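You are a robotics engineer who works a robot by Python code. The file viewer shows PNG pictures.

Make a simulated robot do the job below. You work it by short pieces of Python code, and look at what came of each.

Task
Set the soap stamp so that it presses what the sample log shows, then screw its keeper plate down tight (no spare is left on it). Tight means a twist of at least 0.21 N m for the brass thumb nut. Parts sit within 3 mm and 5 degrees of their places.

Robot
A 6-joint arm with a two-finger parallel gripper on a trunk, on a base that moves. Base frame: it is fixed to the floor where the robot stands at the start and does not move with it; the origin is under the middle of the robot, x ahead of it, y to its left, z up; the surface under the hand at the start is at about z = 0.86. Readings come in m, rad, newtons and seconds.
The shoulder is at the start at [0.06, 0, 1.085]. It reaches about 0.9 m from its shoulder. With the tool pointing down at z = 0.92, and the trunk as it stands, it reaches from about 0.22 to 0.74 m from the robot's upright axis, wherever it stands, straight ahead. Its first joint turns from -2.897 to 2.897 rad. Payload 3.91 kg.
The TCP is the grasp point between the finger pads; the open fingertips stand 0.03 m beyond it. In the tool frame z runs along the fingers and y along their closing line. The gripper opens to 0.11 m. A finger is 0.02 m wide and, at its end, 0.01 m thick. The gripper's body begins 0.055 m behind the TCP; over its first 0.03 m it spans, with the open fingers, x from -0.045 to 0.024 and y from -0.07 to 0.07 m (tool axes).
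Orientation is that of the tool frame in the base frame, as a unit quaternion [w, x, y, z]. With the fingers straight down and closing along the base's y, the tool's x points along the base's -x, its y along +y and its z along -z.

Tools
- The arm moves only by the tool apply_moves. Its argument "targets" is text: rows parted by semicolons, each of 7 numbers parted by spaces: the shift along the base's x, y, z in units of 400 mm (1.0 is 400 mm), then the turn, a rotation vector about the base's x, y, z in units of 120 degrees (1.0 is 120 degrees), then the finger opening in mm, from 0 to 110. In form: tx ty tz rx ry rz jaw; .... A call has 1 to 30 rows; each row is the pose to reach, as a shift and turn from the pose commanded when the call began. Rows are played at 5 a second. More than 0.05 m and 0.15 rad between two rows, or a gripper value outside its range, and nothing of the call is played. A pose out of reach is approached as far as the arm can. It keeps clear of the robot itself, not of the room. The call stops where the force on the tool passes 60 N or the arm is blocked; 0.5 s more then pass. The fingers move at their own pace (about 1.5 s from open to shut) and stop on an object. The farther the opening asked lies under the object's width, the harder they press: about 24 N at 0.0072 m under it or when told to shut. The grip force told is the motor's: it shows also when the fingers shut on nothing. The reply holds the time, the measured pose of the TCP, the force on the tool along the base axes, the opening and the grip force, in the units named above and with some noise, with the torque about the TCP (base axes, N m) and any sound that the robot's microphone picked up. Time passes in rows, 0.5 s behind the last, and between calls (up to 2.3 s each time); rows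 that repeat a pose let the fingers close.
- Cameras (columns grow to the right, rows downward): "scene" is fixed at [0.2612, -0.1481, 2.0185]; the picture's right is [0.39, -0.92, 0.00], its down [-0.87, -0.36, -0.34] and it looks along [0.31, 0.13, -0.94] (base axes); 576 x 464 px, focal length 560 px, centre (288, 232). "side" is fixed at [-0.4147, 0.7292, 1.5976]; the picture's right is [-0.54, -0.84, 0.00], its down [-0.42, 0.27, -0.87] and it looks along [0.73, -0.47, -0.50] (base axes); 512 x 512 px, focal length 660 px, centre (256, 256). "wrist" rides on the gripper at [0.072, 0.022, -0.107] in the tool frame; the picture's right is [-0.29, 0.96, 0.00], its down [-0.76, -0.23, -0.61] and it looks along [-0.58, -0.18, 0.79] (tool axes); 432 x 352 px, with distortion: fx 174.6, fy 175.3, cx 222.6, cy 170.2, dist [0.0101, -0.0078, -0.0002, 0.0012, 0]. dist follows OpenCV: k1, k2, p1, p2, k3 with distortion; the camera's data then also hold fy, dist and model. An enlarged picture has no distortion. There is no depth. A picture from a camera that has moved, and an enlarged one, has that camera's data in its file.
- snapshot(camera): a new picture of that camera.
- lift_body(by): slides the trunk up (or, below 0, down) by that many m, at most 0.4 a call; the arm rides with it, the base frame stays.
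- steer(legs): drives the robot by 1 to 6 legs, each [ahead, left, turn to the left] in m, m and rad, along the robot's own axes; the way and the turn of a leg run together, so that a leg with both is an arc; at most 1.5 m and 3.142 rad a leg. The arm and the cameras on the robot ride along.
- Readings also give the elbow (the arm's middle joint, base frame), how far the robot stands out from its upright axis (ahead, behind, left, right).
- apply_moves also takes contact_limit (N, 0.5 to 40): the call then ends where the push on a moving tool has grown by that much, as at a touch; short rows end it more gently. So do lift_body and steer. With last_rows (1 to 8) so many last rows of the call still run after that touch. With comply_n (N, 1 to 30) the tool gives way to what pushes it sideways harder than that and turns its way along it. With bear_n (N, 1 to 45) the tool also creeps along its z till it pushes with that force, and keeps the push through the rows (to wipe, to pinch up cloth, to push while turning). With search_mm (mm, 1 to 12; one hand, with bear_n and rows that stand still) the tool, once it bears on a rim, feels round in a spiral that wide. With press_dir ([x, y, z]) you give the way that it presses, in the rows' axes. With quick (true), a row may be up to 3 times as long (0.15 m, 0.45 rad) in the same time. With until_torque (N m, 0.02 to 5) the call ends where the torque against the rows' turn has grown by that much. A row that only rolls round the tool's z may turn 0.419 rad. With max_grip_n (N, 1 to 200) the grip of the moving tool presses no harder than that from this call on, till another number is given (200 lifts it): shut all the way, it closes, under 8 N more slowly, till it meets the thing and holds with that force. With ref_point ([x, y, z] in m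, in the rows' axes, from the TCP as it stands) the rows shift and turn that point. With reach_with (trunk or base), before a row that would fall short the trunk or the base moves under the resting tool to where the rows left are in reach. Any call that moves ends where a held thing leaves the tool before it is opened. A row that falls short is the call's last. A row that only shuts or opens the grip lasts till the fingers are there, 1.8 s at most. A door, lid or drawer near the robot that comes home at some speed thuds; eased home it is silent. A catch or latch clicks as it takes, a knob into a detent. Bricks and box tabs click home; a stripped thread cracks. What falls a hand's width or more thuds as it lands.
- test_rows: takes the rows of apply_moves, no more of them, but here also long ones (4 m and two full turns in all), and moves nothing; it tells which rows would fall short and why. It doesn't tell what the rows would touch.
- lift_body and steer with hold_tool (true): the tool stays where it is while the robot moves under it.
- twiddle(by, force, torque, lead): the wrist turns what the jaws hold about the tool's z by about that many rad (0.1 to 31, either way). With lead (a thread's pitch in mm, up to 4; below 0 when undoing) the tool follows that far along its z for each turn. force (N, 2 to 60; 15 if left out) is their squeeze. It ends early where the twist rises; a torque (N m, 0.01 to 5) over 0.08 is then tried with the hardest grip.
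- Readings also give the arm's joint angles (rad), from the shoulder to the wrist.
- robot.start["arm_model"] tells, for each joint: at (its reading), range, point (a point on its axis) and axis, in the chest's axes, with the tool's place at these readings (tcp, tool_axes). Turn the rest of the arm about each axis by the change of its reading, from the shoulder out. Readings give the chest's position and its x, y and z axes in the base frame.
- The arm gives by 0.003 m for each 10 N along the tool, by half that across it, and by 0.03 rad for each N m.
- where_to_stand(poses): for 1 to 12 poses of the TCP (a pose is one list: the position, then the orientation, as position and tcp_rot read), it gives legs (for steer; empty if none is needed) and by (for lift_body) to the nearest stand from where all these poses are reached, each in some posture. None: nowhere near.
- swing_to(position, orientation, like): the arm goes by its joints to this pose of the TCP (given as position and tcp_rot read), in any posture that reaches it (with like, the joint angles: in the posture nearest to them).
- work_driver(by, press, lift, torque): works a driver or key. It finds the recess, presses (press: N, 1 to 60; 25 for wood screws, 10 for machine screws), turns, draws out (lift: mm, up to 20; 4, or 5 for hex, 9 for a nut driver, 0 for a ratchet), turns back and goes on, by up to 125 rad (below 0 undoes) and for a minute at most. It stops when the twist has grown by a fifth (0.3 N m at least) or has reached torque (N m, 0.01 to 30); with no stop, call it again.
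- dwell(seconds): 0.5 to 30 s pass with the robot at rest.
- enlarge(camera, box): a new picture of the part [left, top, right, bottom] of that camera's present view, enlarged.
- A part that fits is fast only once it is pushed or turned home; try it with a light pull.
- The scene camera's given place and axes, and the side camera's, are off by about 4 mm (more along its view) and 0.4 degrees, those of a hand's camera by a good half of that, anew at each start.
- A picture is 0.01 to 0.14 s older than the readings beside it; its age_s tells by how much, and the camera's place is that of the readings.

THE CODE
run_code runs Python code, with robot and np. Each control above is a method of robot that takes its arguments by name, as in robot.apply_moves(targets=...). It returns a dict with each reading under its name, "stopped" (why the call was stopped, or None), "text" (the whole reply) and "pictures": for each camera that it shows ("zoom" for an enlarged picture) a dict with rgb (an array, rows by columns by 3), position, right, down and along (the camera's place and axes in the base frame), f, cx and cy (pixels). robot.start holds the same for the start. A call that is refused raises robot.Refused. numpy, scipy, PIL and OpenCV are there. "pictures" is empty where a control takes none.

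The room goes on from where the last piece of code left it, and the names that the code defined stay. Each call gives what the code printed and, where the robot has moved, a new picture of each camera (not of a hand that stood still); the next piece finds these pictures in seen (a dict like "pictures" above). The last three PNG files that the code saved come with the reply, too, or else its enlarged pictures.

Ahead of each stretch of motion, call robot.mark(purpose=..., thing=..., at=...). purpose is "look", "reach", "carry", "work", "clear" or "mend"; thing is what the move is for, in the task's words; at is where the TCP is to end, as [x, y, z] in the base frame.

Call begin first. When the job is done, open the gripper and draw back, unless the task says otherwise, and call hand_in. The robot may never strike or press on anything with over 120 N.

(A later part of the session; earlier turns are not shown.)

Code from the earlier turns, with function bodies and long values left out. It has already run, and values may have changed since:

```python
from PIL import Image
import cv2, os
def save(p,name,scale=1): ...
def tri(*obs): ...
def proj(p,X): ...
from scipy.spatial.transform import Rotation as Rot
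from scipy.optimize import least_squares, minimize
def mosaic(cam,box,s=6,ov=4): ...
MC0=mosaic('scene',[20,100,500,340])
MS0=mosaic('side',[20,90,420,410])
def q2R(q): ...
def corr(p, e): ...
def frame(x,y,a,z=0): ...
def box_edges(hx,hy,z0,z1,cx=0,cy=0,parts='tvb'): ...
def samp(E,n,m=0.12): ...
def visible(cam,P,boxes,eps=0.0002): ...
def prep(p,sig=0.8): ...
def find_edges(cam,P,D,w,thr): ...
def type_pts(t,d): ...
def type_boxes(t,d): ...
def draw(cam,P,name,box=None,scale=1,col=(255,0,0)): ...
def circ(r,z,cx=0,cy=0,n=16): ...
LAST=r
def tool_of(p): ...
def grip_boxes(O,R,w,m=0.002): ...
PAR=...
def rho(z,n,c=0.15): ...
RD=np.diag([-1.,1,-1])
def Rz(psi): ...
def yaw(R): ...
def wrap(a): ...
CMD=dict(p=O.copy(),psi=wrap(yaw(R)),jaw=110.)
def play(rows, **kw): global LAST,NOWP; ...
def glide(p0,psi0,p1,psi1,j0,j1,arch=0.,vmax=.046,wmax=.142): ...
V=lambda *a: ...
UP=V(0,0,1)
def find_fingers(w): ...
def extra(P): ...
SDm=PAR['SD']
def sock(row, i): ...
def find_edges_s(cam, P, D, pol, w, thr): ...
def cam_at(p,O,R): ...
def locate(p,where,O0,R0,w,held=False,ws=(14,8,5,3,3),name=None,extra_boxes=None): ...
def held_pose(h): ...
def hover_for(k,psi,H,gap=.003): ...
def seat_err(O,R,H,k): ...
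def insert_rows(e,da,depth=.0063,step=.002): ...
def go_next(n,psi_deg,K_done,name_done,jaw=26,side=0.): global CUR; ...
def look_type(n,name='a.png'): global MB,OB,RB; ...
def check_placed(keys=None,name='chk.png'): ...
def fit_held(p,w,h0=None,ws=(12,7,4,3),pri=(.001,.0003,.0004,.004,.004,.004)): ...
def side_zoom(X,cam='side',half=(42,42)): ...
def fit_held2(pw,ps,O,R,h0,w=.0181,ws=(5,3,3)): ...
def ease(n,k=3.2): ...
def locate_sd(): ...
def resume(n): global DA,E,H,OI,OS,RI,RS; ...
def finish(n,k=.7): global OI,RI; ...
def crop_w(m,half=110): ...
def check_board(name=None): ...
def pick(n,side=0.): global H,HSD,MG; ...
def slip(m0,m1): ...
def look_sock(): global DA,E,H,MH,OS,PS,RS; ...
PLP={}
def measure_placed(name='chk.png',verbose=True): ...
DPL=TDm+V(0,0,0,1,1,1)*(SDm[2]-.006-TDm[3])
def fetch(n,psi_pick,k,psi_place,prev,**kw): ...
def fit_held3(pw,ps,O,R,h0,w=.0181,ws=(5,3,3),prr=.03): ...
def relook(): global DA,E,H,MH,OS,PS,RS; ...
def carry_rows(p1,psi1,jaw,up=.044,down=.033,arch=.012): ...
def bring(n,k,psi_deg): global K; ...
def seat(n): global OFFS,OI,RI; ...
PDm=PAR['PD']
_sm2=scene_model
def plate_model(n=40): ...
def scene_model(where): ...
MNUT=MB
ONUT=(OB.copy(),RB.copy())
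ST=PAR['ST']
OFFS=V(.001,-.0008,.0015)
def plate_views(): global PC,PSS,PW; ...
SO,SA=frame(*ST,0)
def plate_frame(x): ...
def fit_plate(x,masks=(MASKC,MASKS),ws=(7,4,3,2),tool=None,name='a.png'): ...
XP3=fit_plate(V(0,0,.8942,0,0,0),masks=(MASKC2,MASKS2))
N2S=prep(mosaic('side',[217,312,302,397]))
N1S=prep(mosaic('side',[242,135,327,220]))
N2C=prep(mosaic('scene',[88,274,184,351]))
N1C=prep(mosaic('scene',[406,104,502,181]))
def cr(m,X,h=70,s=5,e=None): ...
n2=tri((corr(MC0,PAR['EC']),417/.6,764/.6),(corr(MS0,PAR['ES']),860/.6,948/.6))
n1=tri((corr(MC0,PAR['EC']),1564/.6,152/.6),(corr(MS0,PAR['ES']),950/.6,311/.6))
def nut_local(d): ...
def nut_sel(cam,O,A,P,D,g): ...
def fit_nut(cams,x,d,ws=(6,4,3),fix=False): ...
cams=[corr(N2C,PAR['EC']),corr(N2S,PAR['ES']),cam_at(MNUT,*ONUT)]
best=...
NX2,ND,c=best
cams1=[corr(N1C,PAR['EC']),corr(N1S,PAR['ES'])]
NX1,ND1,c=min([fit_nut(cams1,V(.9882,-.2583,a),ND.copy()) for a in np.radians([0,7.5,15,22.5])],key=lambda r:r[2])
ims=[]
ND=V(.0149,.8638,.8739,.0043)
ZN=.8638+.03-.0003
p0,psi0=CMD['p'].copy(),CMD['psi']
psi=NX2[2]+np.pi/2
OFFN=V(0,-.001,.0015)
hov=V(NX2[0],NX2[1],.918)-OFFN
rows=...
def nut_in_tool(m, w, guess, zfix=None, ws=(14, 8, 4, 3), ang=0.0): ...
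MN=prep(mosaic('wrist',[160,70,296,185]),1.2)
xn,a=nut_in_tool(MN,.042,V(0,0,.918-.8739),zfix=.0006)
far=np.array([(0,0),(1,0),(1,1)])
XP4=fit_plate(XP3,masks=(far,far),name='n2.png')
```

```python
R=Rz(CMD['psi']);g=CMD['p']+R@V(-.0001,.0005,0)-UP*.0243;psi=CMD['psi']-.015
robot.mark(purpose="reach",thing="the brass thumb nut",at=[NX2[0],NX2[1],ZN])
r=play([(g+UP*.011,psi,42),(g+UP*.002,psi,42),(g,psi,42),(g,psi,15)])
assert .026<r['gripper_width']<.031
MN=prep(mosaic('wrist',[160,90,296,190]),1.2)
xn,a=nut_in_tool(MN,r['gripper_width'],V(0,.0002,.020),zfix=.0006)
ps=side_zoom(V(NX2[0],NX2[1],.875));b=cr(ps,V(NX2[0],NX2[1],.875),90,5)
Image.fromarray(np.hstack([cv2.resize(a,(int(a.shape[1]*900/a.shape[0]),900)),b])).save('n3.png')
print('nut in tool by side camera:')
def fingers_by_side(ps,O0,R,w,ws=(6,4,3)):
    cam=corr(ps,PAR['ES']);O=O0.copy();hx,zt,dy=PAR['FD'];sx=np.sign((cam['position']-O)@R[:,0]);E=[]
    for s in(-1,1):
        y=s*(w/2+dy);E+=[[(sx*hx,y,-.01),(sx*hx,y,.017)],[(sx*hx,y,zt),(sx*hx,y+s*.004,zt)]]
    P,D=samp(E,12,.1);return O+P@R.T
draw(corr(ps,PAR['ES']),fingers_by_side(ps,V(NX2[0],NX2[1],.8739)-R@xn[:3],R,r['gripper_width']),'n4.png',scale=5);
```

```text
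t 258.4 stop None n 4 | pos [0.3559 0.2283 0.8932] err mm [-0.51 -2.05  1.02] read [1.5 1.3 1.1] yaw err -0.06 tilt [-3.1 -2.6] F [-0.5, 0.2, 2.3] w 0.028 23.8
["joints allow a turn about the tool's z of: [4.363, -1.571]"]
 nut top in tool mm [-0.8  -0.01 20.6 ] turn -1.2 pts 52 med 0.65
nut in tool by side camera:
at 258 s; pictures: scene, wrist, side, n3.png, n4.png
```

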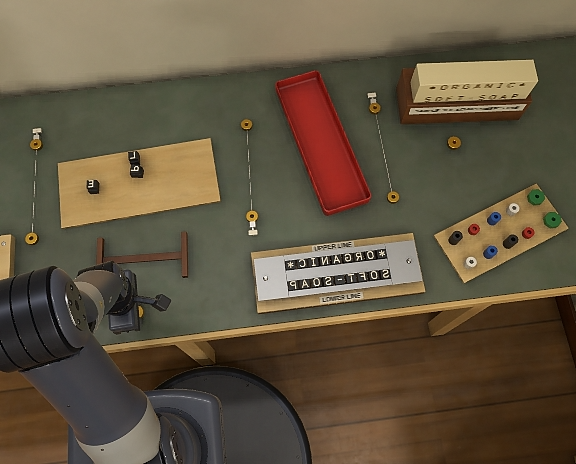

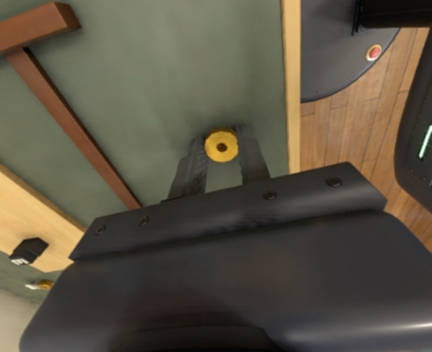

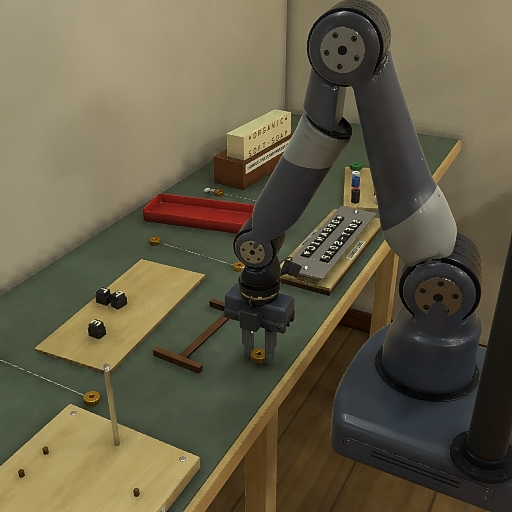

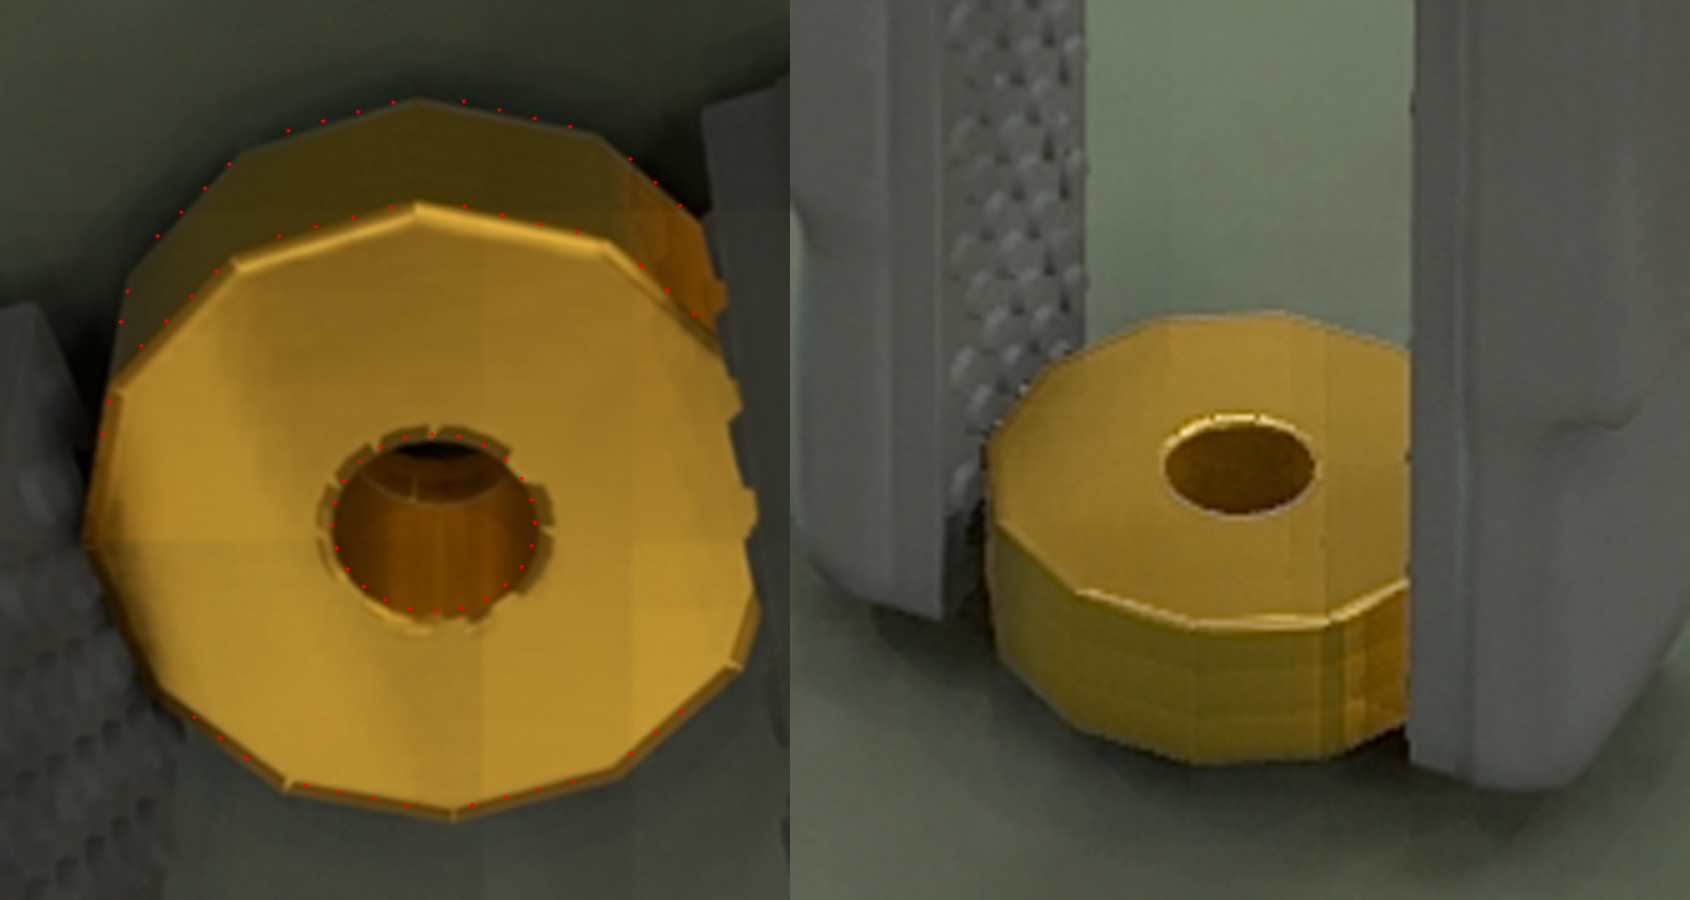

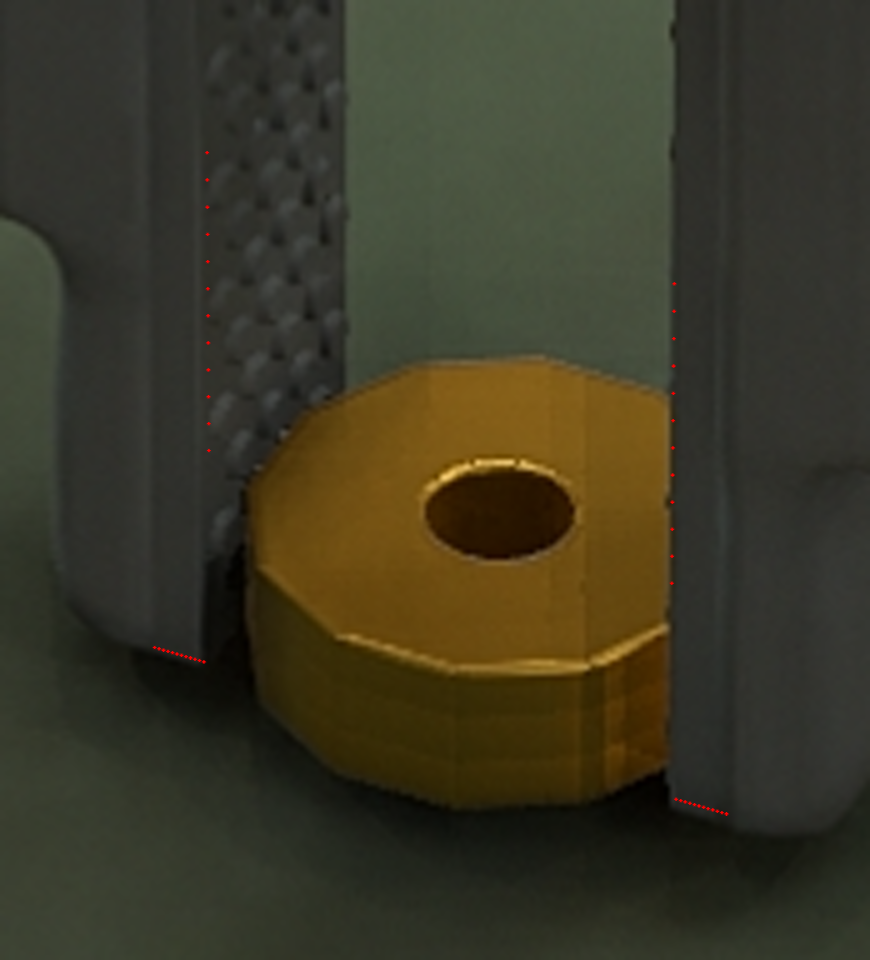

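```python
xn=V(-.0006,.0001,.0203,0);NH=.0135
STUD={s:SO+SA@V(s*.15,0,0)+UP*.903 for s in(-1,1)}
def scene_model(where):
    if where!='final':return _sm2(where)
    P,D,pol=plate_model();O,A=plate_frame(XP4);L,W,zt,sl,sh,ro,hx,hr=PDm;keep=np.abs(np.hypot(np.abs(P[:,0])-hx,P[:,1])-hr)>.001
    Ps=[(O+P[keep]@A.T,D[keep]@A.T,0*pol[keep],0*pol[keep])]
    boxes=[(O,A,(-L/2,a,-.004),(L/2,b,0)) for a,b in((-W/2,-ro-sh/2),(-ro+sh/2,ro-sh/2),(ro+sh/2,W/2))]+[(O,A,(sl/2,-W/2,-.004),(L/2,W/2,0)),(O,A,(-L/2,-W/2,-.004),(-sl/2,W/2,0))]
    for k in PLP:
        t=PLP[k].copy();t[2]=ST[2];p,d=type_pts(t,DPL+V(0,0,0,1,1,1)*.0007);m=p[:,2]>.8975;Ps.append((p[m],d[m],np.zeros(m.sum()),np.ones(m.sum())));boxes+=type_boxes(t,DPL+V(0,0,0,1,1,1)*.0007)
    P,D=samp(box_edges(SDm[0]/2,SDm[1]/2,0,SDm[2],parts='t'),80,.02);Ps.append((SO+P@SA.T,D@SA.T,np.ones(len(P)),np.zeros(len(P))))
    return [np.concatenate([p[i] for p in Ps]) for i in range(4)],boxes
def nut_world(O,R,x):return O+R@(x[:3]+V(0,0,NH))
def look_stud(s,name='s1.png',held=True):
    global OS,RS,xh,EN
    m=prep(mosaic('wrist',[110,10,330,190]),1.2);w=LAST['gripper_width']
    OS,RS,Pv=locate(m,'final',CMD['p']+OFFS,Rz(CMD['psi']),w,extra_boxes=lambda O,R:[(O,R,(-.019,-.019,.015),(.019,.019,.036))])
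    xh,a=nut_in_tool(m,w,xn[:3],zfix=.0003,ws=(6,4,3),ang=xn[3])
    EN=nut_world(OS,RS,xh)-STUD[s];print(' nut bottom from stud top, stamp axes mm',np.round(SA.T@EN*1000,2))
    ps=side_zoom(STUD[s]+UP*.008);cam=corr(ps,PAR['ES']);P,D,g=nut_local(ND-V(0,ND[2],ND[2],0));A=RS@Rot.from_rotvec([0,0,-xh[3]]).as_matrix()@RD
    X,sil,inn=nut_sel(cam,OS+RS@xh[:3],A,P,D,g);c=circ(.003,0,n=16)[0]+STUD[s]
    b=draw(cam,np.vstack([X[sil|inn],c]),None,box=[165,165,345,345],scale=4.5);a=draw(cam_at(m,OS,RS),Pv,None,box=[0,0,1320,1080],scale=.75)
    Image.fromarray(np.hstack([a[:805],b[:805]])).save(name)
psi1=ST[2]+np.pi/2;OFFS=V(.001,-.0008,.0015)
p1=STUD[-1]+UP*.004-Rz(psi1)@(xn[:3]+V(0,0,NH))
p0,psi0=CMD['p'].copy(),CMD['psi']
rows=[(p0+UP*z,psi0,15) for z in(.006,.022,.045)]+glide(p0+UP*.045,psi0,p1-OFFS+UP*.02,psi1,15,15,arch=.015)+[(p1-OFFS+UP*z,psi1,15) for z in(.01,.003,0)]
robot.mark(purpose="carry",thing="the brass thumb nut",at=list(p1-UP*.006))
play(rows);look_stud(-1)
```

```text
t 262.5 stop None n 15 | pos [0.5195 0.0095 0.9416] err mm [-0.66 -0.03  2.26] read [ 2.4 -1.7 -1.5] yaw err 0.04 tilt [1.6 2.6] F [-0.8, -0.3, -0.5] w 0.0281 23.5
["joints allow a turn about the tool's z of: [5.061, -0.698]"]
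 locate: pts 302/356 med 0.42 px O [0.5212 0.0083 0.9409] O-cmd [ 1.03 -1.22  1.63] yaw-cmd -0.00 tilt [-0.4  3.2] sd [0.15 0.15 0.16 2.62 2.14 1.18]
 nut top in tool mm [-0.75  0.02 20.45] turn 4.9 pts 51 med 0.82
 nut bottom from stud top, stamp axes mm [ 0.19 -0.21  3.98]
at 262 s; pictures: scene, wrist, side, s1.png
```

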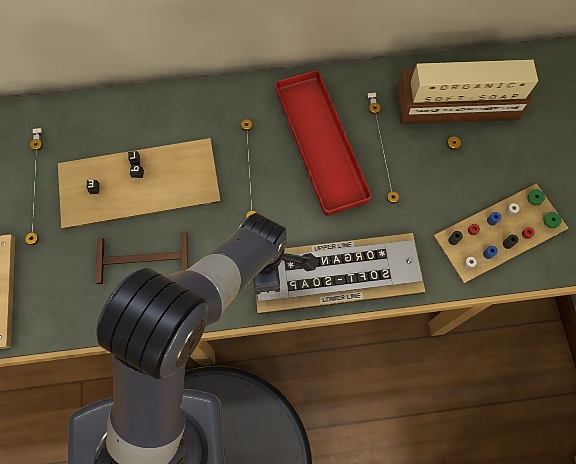

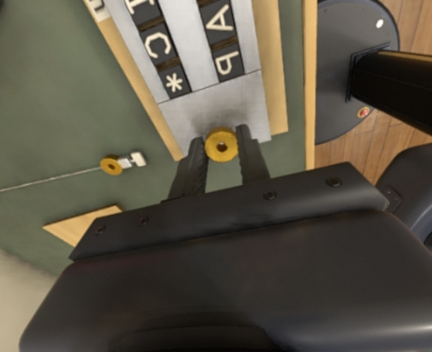

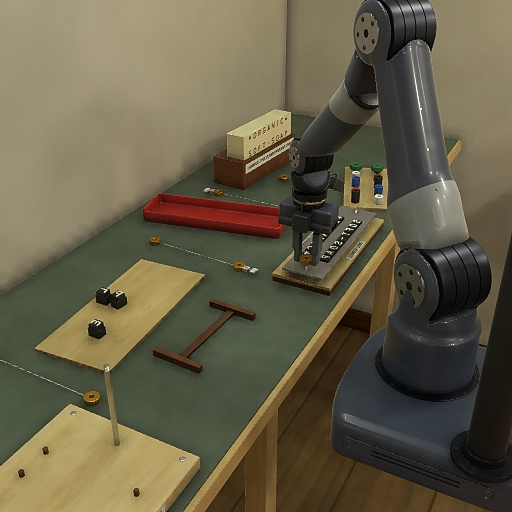

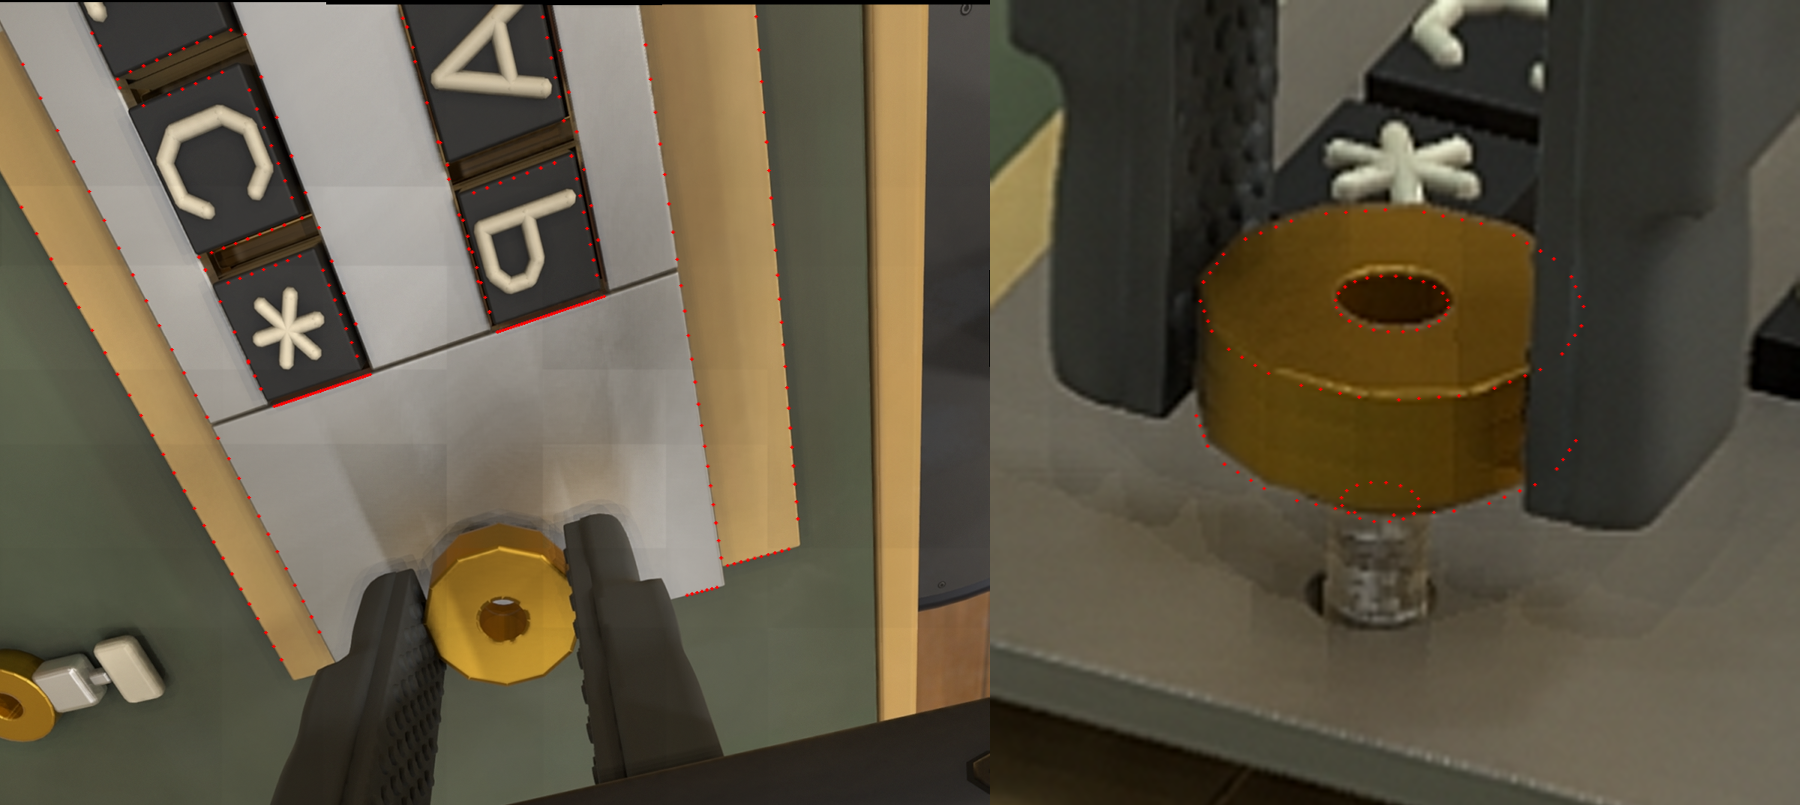

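```python
def set_on(s):
    off=OS-CMD['p'];tool_err=OS+RS@V(0,0,.03)-STUD[s]
    e=(EN*.55+tool_err*.45+(OFFS-off)*.4)*V(1,1,0);p=CMD['p']-e
    zs=np.r_[.002,np.arange(.0035,EN[2]+.0046,.0012)]
    robot.mark(purpose="carry",thing="the brass thumb nut",at=list(OS-e-UP*(EN[2]+.002)))
    r=play([(p-UP*z,CMD['psi'],15) for z in zs],contact_limit=3.5)
    if r['stopped']:CMD['p'][2]=(NOWP[0][2]+r['position'][2])/2-OFFS[2]
    return r
r=set_on(-1);look_stud(-1)
```

```text
t 264.4 stop stopped in row 6: the force on the tool changed by as much as was asked; the commanded pose now lies on the row's line, as far along as the tool got n 6 | pos [0.5192 0.0092 0.9351] err mm [-0.89 -0.71  4.09] read [ 2.4 -0.4 -2.1] yaw err 0.06 tilt [1.8 3.4] F [-1.5, -1.2, 1.3] w 0.0271 23.8
["joints allow a turn about the tool's z of: [5.061, -0.698]", "stopped in row 6: the force on the tool changed by as much as was asked; the commanded pose now lies on the row's line, as far along as the tool got"]
 locate: pts 307/345 med 0.43 px O [0.5211 0.0092 0.9338] O-cmd [ 1.07 -0.7   1.23] yaw-cmd -0.03 tilt [-0.7  3.5] sd [0.13 0.13 0.15 2.6  2.09 1.15]
 nut top in tool mm [ 0.17 -0.06 20.42] turn -4.7 pts 47 med 0.70
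 nut bottom from stud top, stamp axes mm [ 0.3   0.27 -3.15]
at 264 s; pictures: scene, wrist, side, s1.png
```

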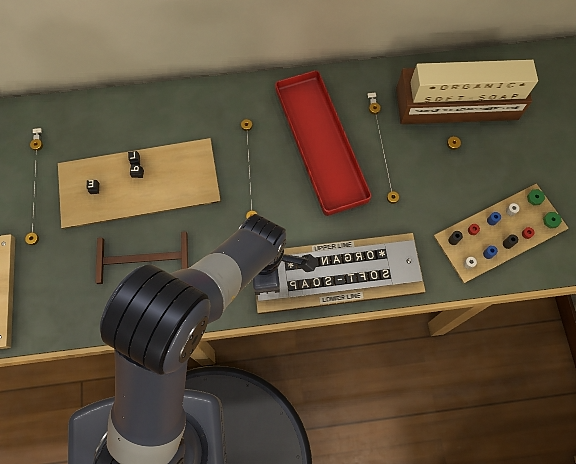

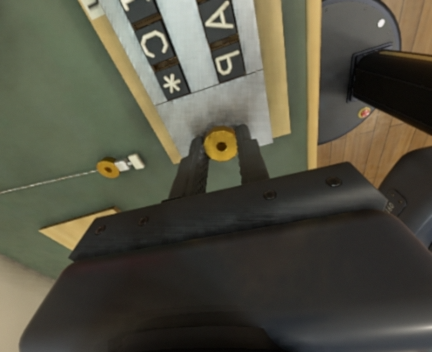

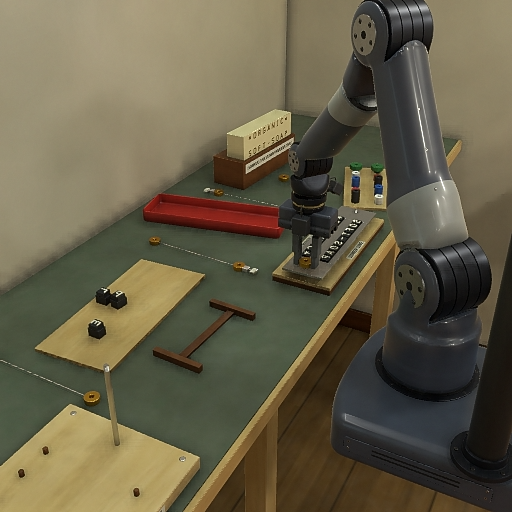

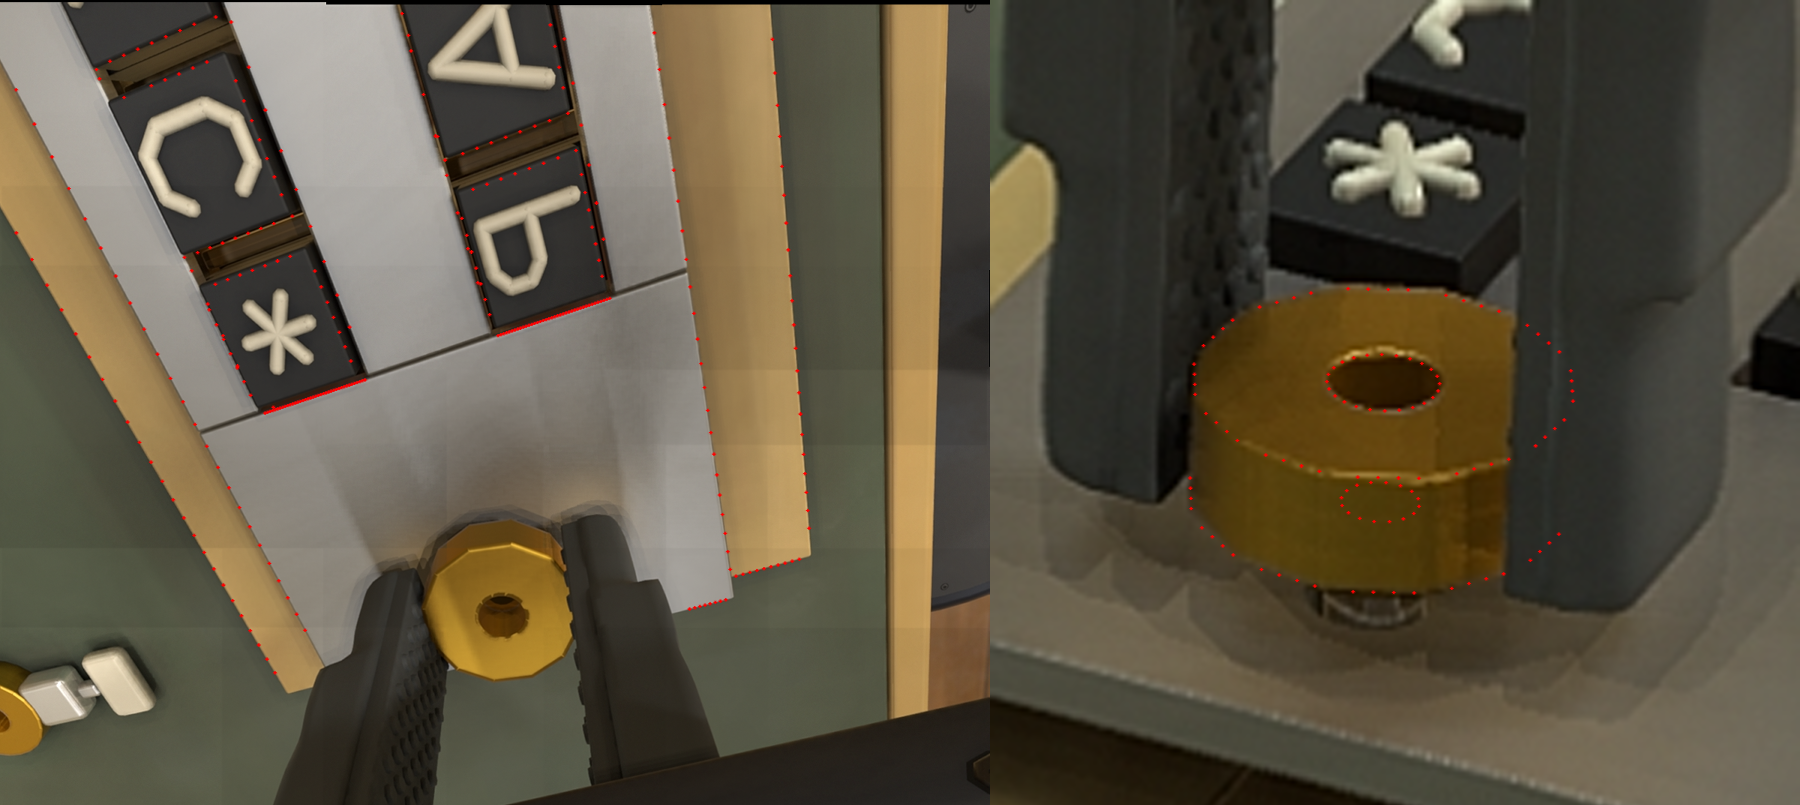

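```python
robot.mark(purpose="work",thing="the brass thumb nut",at=list(OS-UP*.0042))
r=robot.twiddle(by=21,force=15,lead=1.25);LAST=r;print(r['text'])
def nut_height(s,z0,name='t1.png'):
    ps=side_zoom(STUD[s]+UP*.003);cam=corr(ps,PAR['ES']);best=None;P,D,g=nut_local(ND-V(0,ND[2],ND[2],0))
    pw=robot.snapshot(camera='wrist')['pictures']['wrist'];O,R=tool_of(pw);O=(O+np.array(LAST['position']))/2;gb=grip_boxes(O,R,LAST['gripper_width'],.002)
    for z in np.arange(z0-.003,z0+.006,.0002):
        for a in np.radians(np.arange(0,30,5)):
            On,A=frame(*STUD[s][:2],a,z);X,sil,inn=nut_sel(cam,On,A,P,D,g);v=visible(cam,X,gb)&(sil|inn)
            uv=proj(cam,X[v]);t=proj(cam,X[v]+D[v]@A.T*.01)-uv;t/=np.linalg.norm(t,axis=1)[:,None];n=np.stack([-t[:,1],t[:,0]],1)
            f=lambda q:cv2.remap(cam['g'],q[:,:1].astype(np.float32),q[:,1:].astype(np.float32),cv2.INTER_LINEAR)[:,0]
            if v.sum()<5:continue
            sc=np.minimum(np.linalg.norm(f(uv+n)-f(uv-n),axis=1),40).mean()
            if best is None or sc>best[0]:best=(sc,z,a,X[v])
    print(' nut top z %.4f  gap to plate %.2f mm  score %.1f n %d'%(best[1],(best[1]-NH-XP4[2])*1000,best[0],len(best[3])))
    draw(cam,best[3],name,box=[135,135,375,375],scale=4);return best[1]
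nut_height(-1,.909);print(np.degrees(wrap(yaw(q2R(r['tcp_rot'])))))
```

```text
time_s: 323.2
position: [0.5205, 0.0096, 0.9299]
tcp_rot: [-0.003, 0.967, 0.255, -0.002]
wrist_force: [-0.2, -0.7, -0.5]
mean force: [-0.29, 0.13, -0.29]
ft_torque: [-0.01, -0.02, -0.03]
gripper_width: 0.0422
finger_force: 0.1
joint angles: [0.625, 0.593, 0.0, 1.81, 0.005, 0.744, 2.517]
elbow: [0.3169, 0.0291, 1.4027]
trunk travel left (down, up): [-0.525, 0.065]
robot x, y, heading: [0.0854, 0.0187, 0.513]
stands out: [0.47, 0.296, 0.296, 0.296]
chest position: [0.0899, 0.0201, 1.0851]
chest axes: [[0.8685, 0.4957, -0.0005], [-0.4957, 0.8685, 0.0001], [0.0005, 0.0002, 1.0]]
fingers rolled: 20.42
strokes: 7
 nut top z 0.9100  gap to plate 1.76 mm  score 29.7 n 31
-150.45500891063253
at 323 s; pictures: scene, wrist, side, t1.png
```

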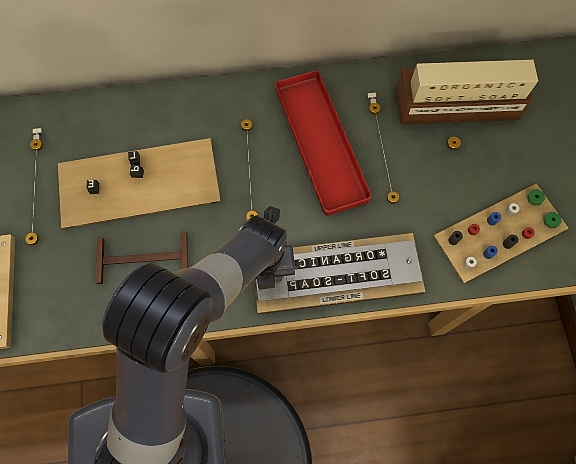

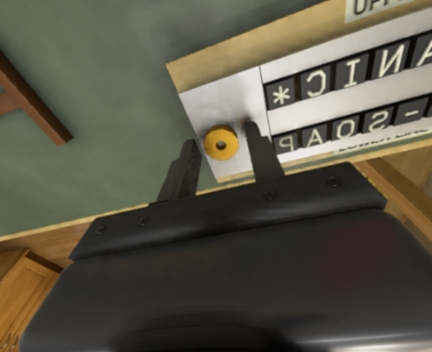

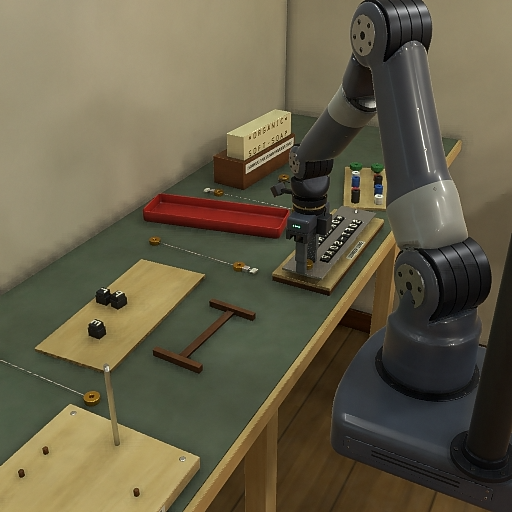

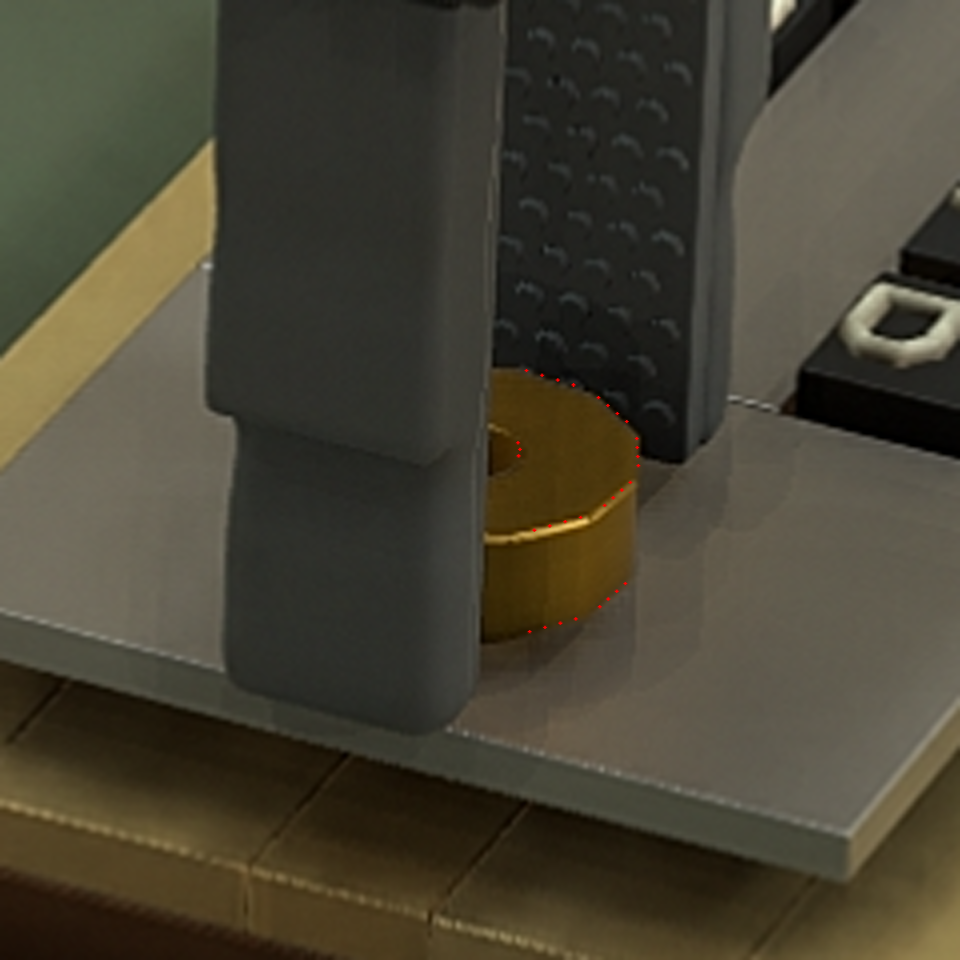

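```python
robot.mark(purpose="work",thing="the brass thumb nut",at=[STUD[-1][0],STUD[-1][1],.928])
r=robot.twiddle(by=11,force=15,lead=1.25,torque=0.3);LAST=r;print(r['text'])
nut_height(-1,.908);print(np.degrees(wrap(yaw(q2R(r['tcp_rot'])))))
plate_views();save(PC,'t2.png',1.3);save(PSS,'t3.png',1.5)
```

```text
time_s: 367.7
position: [0.5213, 0.0098, 0.9282]
tcp_rot: [-0.01, 0.51, 0.86, 0.002]
wrist_force: [0.1, 0.7, -0.5]
mean force: [-0.02, 0.27, -0.17]
ft_torque: [0.0, 0.0, 0.03]
gripper_width: 0.0422
finger_force: 0.1
joint angles: [0.627, 0.602, 0.0, 1.801, 0.016, 0.754, 0.951]
elbow: [0.3212, 0.0292, 1.4036]
trunk travel left (down, up): [-0.525, 0.065]
robot x, y, heading: [0.0854, 0.0187, 0.513]
stands out: [0.432, 0.296, 0.296, 0.296]
chest position: [0.0899, 0.0201, 1.0851]
chest axes: [[0.8685, 0.4957, -0.0005], [-0.4957, 0.8685, 0.0001], [0.0005, 0.0002, 1.0]]
fingers rolled: 10.996
strokes: 5
 nut top z 0.9072  gap to plate -1.04 mm  score 29.1 n 84
-61.334125352116665
at 368 s; pictures: scene, wrist, side, t1.png, t2.png, t3.png
```

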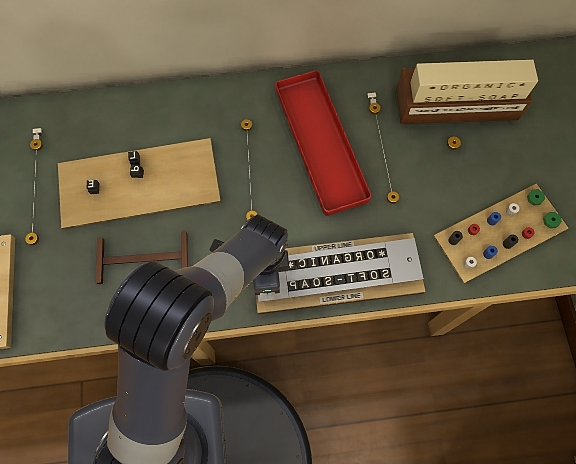

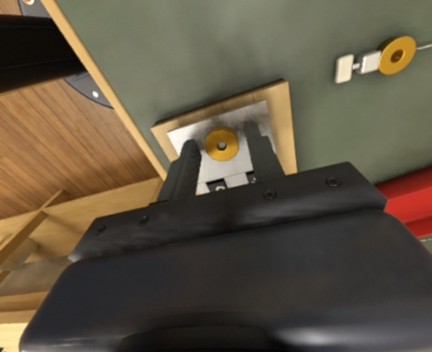

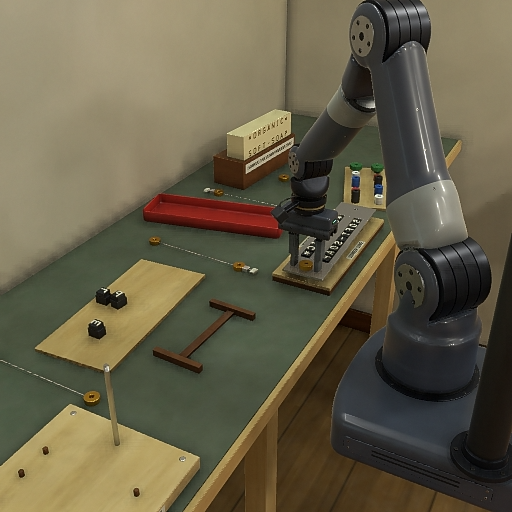

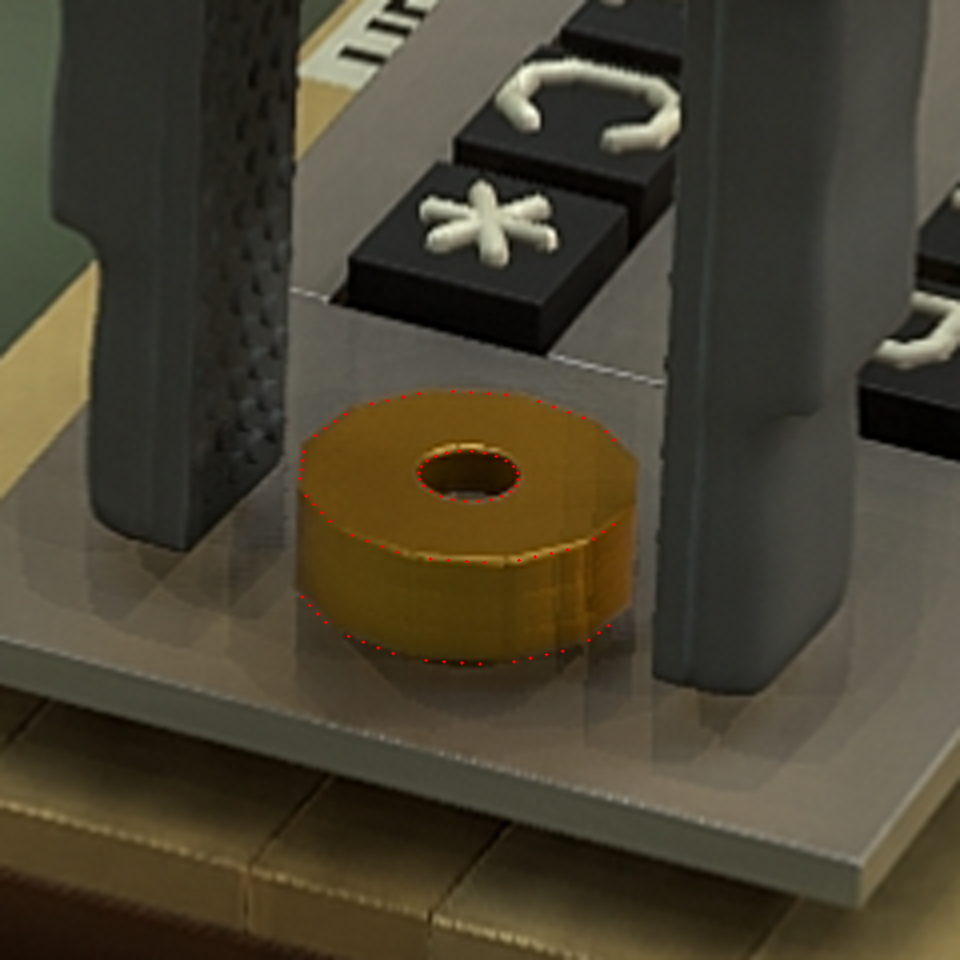

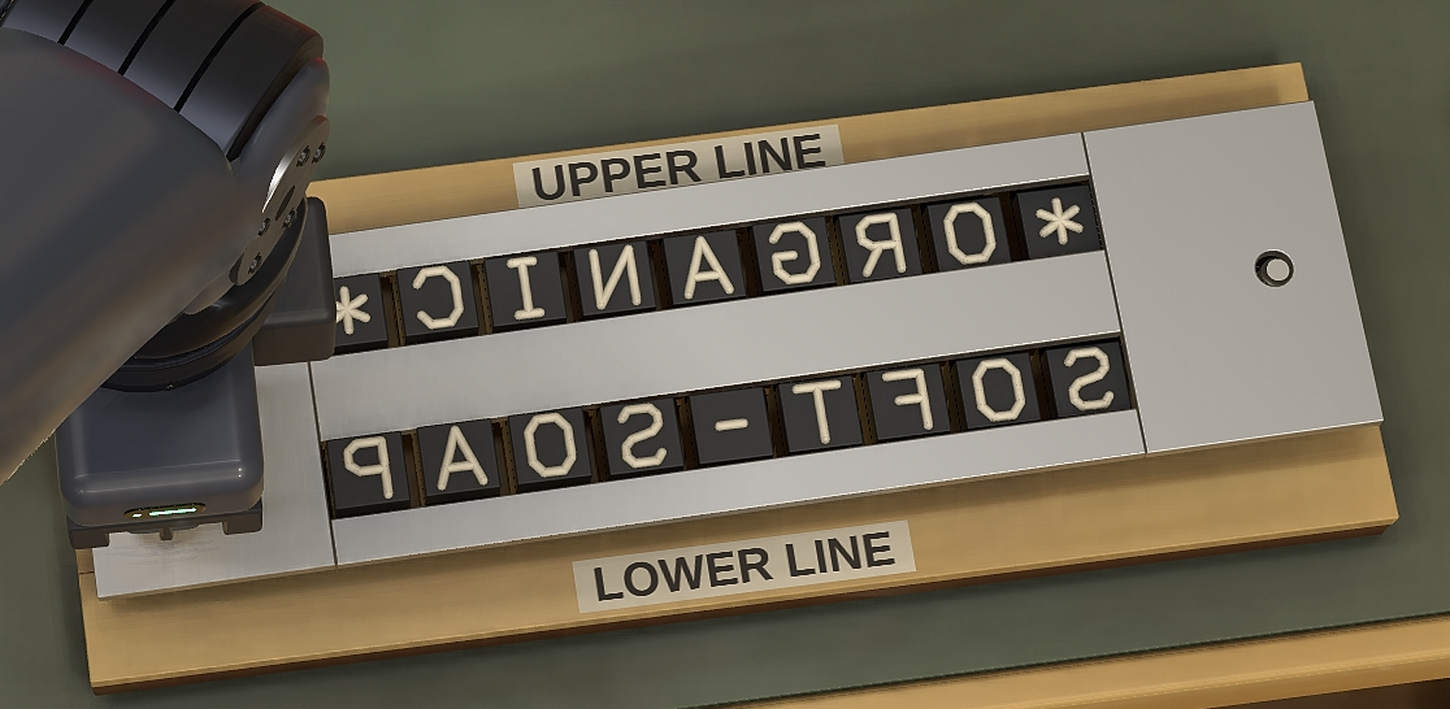

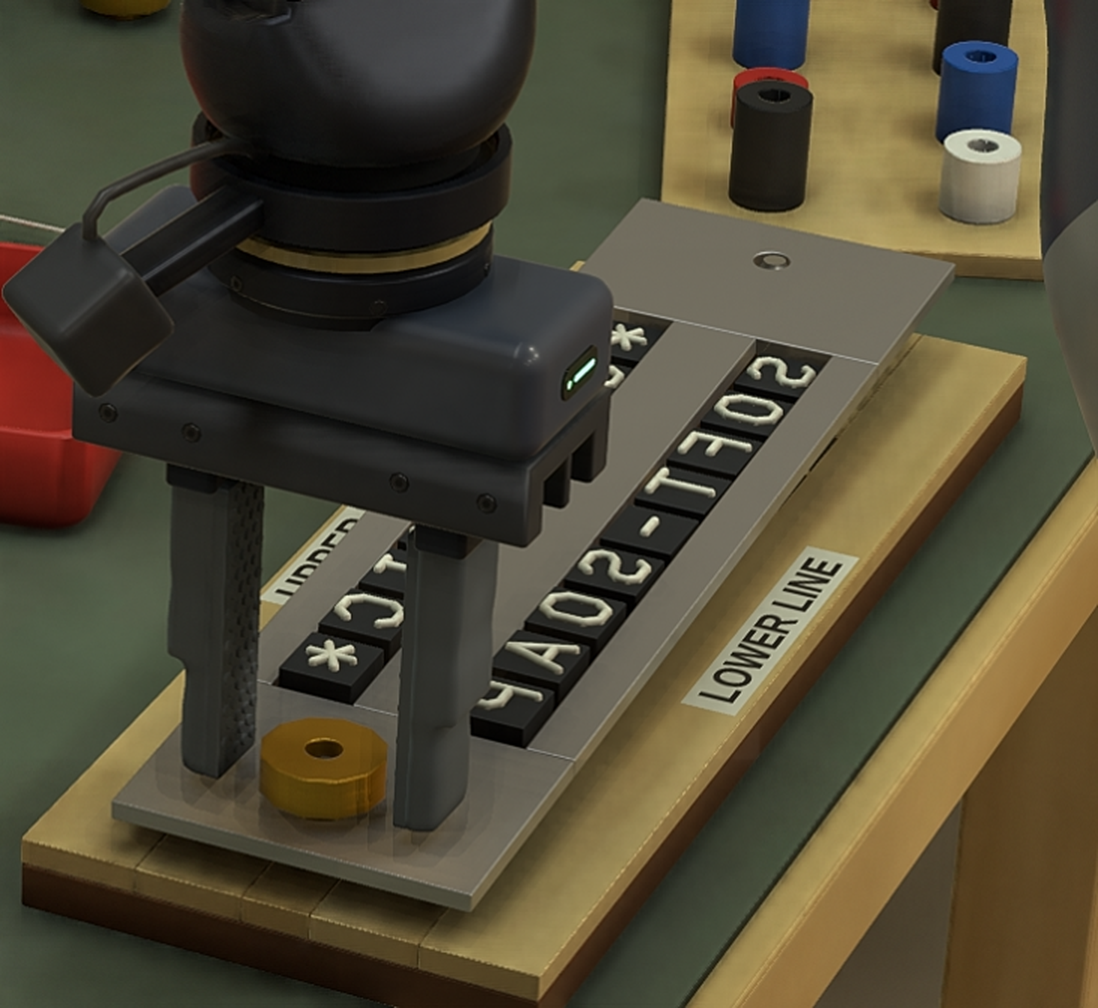

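```python
a=robot.snapshot(camera='scene')['pictures']['scene']['rgb'];b=robot.snapshot(camera='side')['pictures']['side']['rgb']
Image.fromarray(a).resize((1152,928),Image.LANCZOS).save('v1.png')
z=robot.enlarge(camera='side',box=[270,180,398,308])['pictures']['zoom']['rgb'];Image.fromarray(z).resize((1024,1024),Image.LANCZOS).save('v2.png')
z=robot.snapshot(camera='wrist')['pictures']['wrist']['rgb'];Image.fromarray(z).resize((1296,1056),Image.LANCZOS).save('v3.png')
print(XP4, PDm)
```

```text
[-0.0005 -0.0003  0.8947  0.002  -0.0007 -0.0028] [0.3397 0.0896 0.8787 0.2143 0.0211 0.022  0.15   0.0049]
at 368 s; pictures: v1.png, v2.png, v3.png
```

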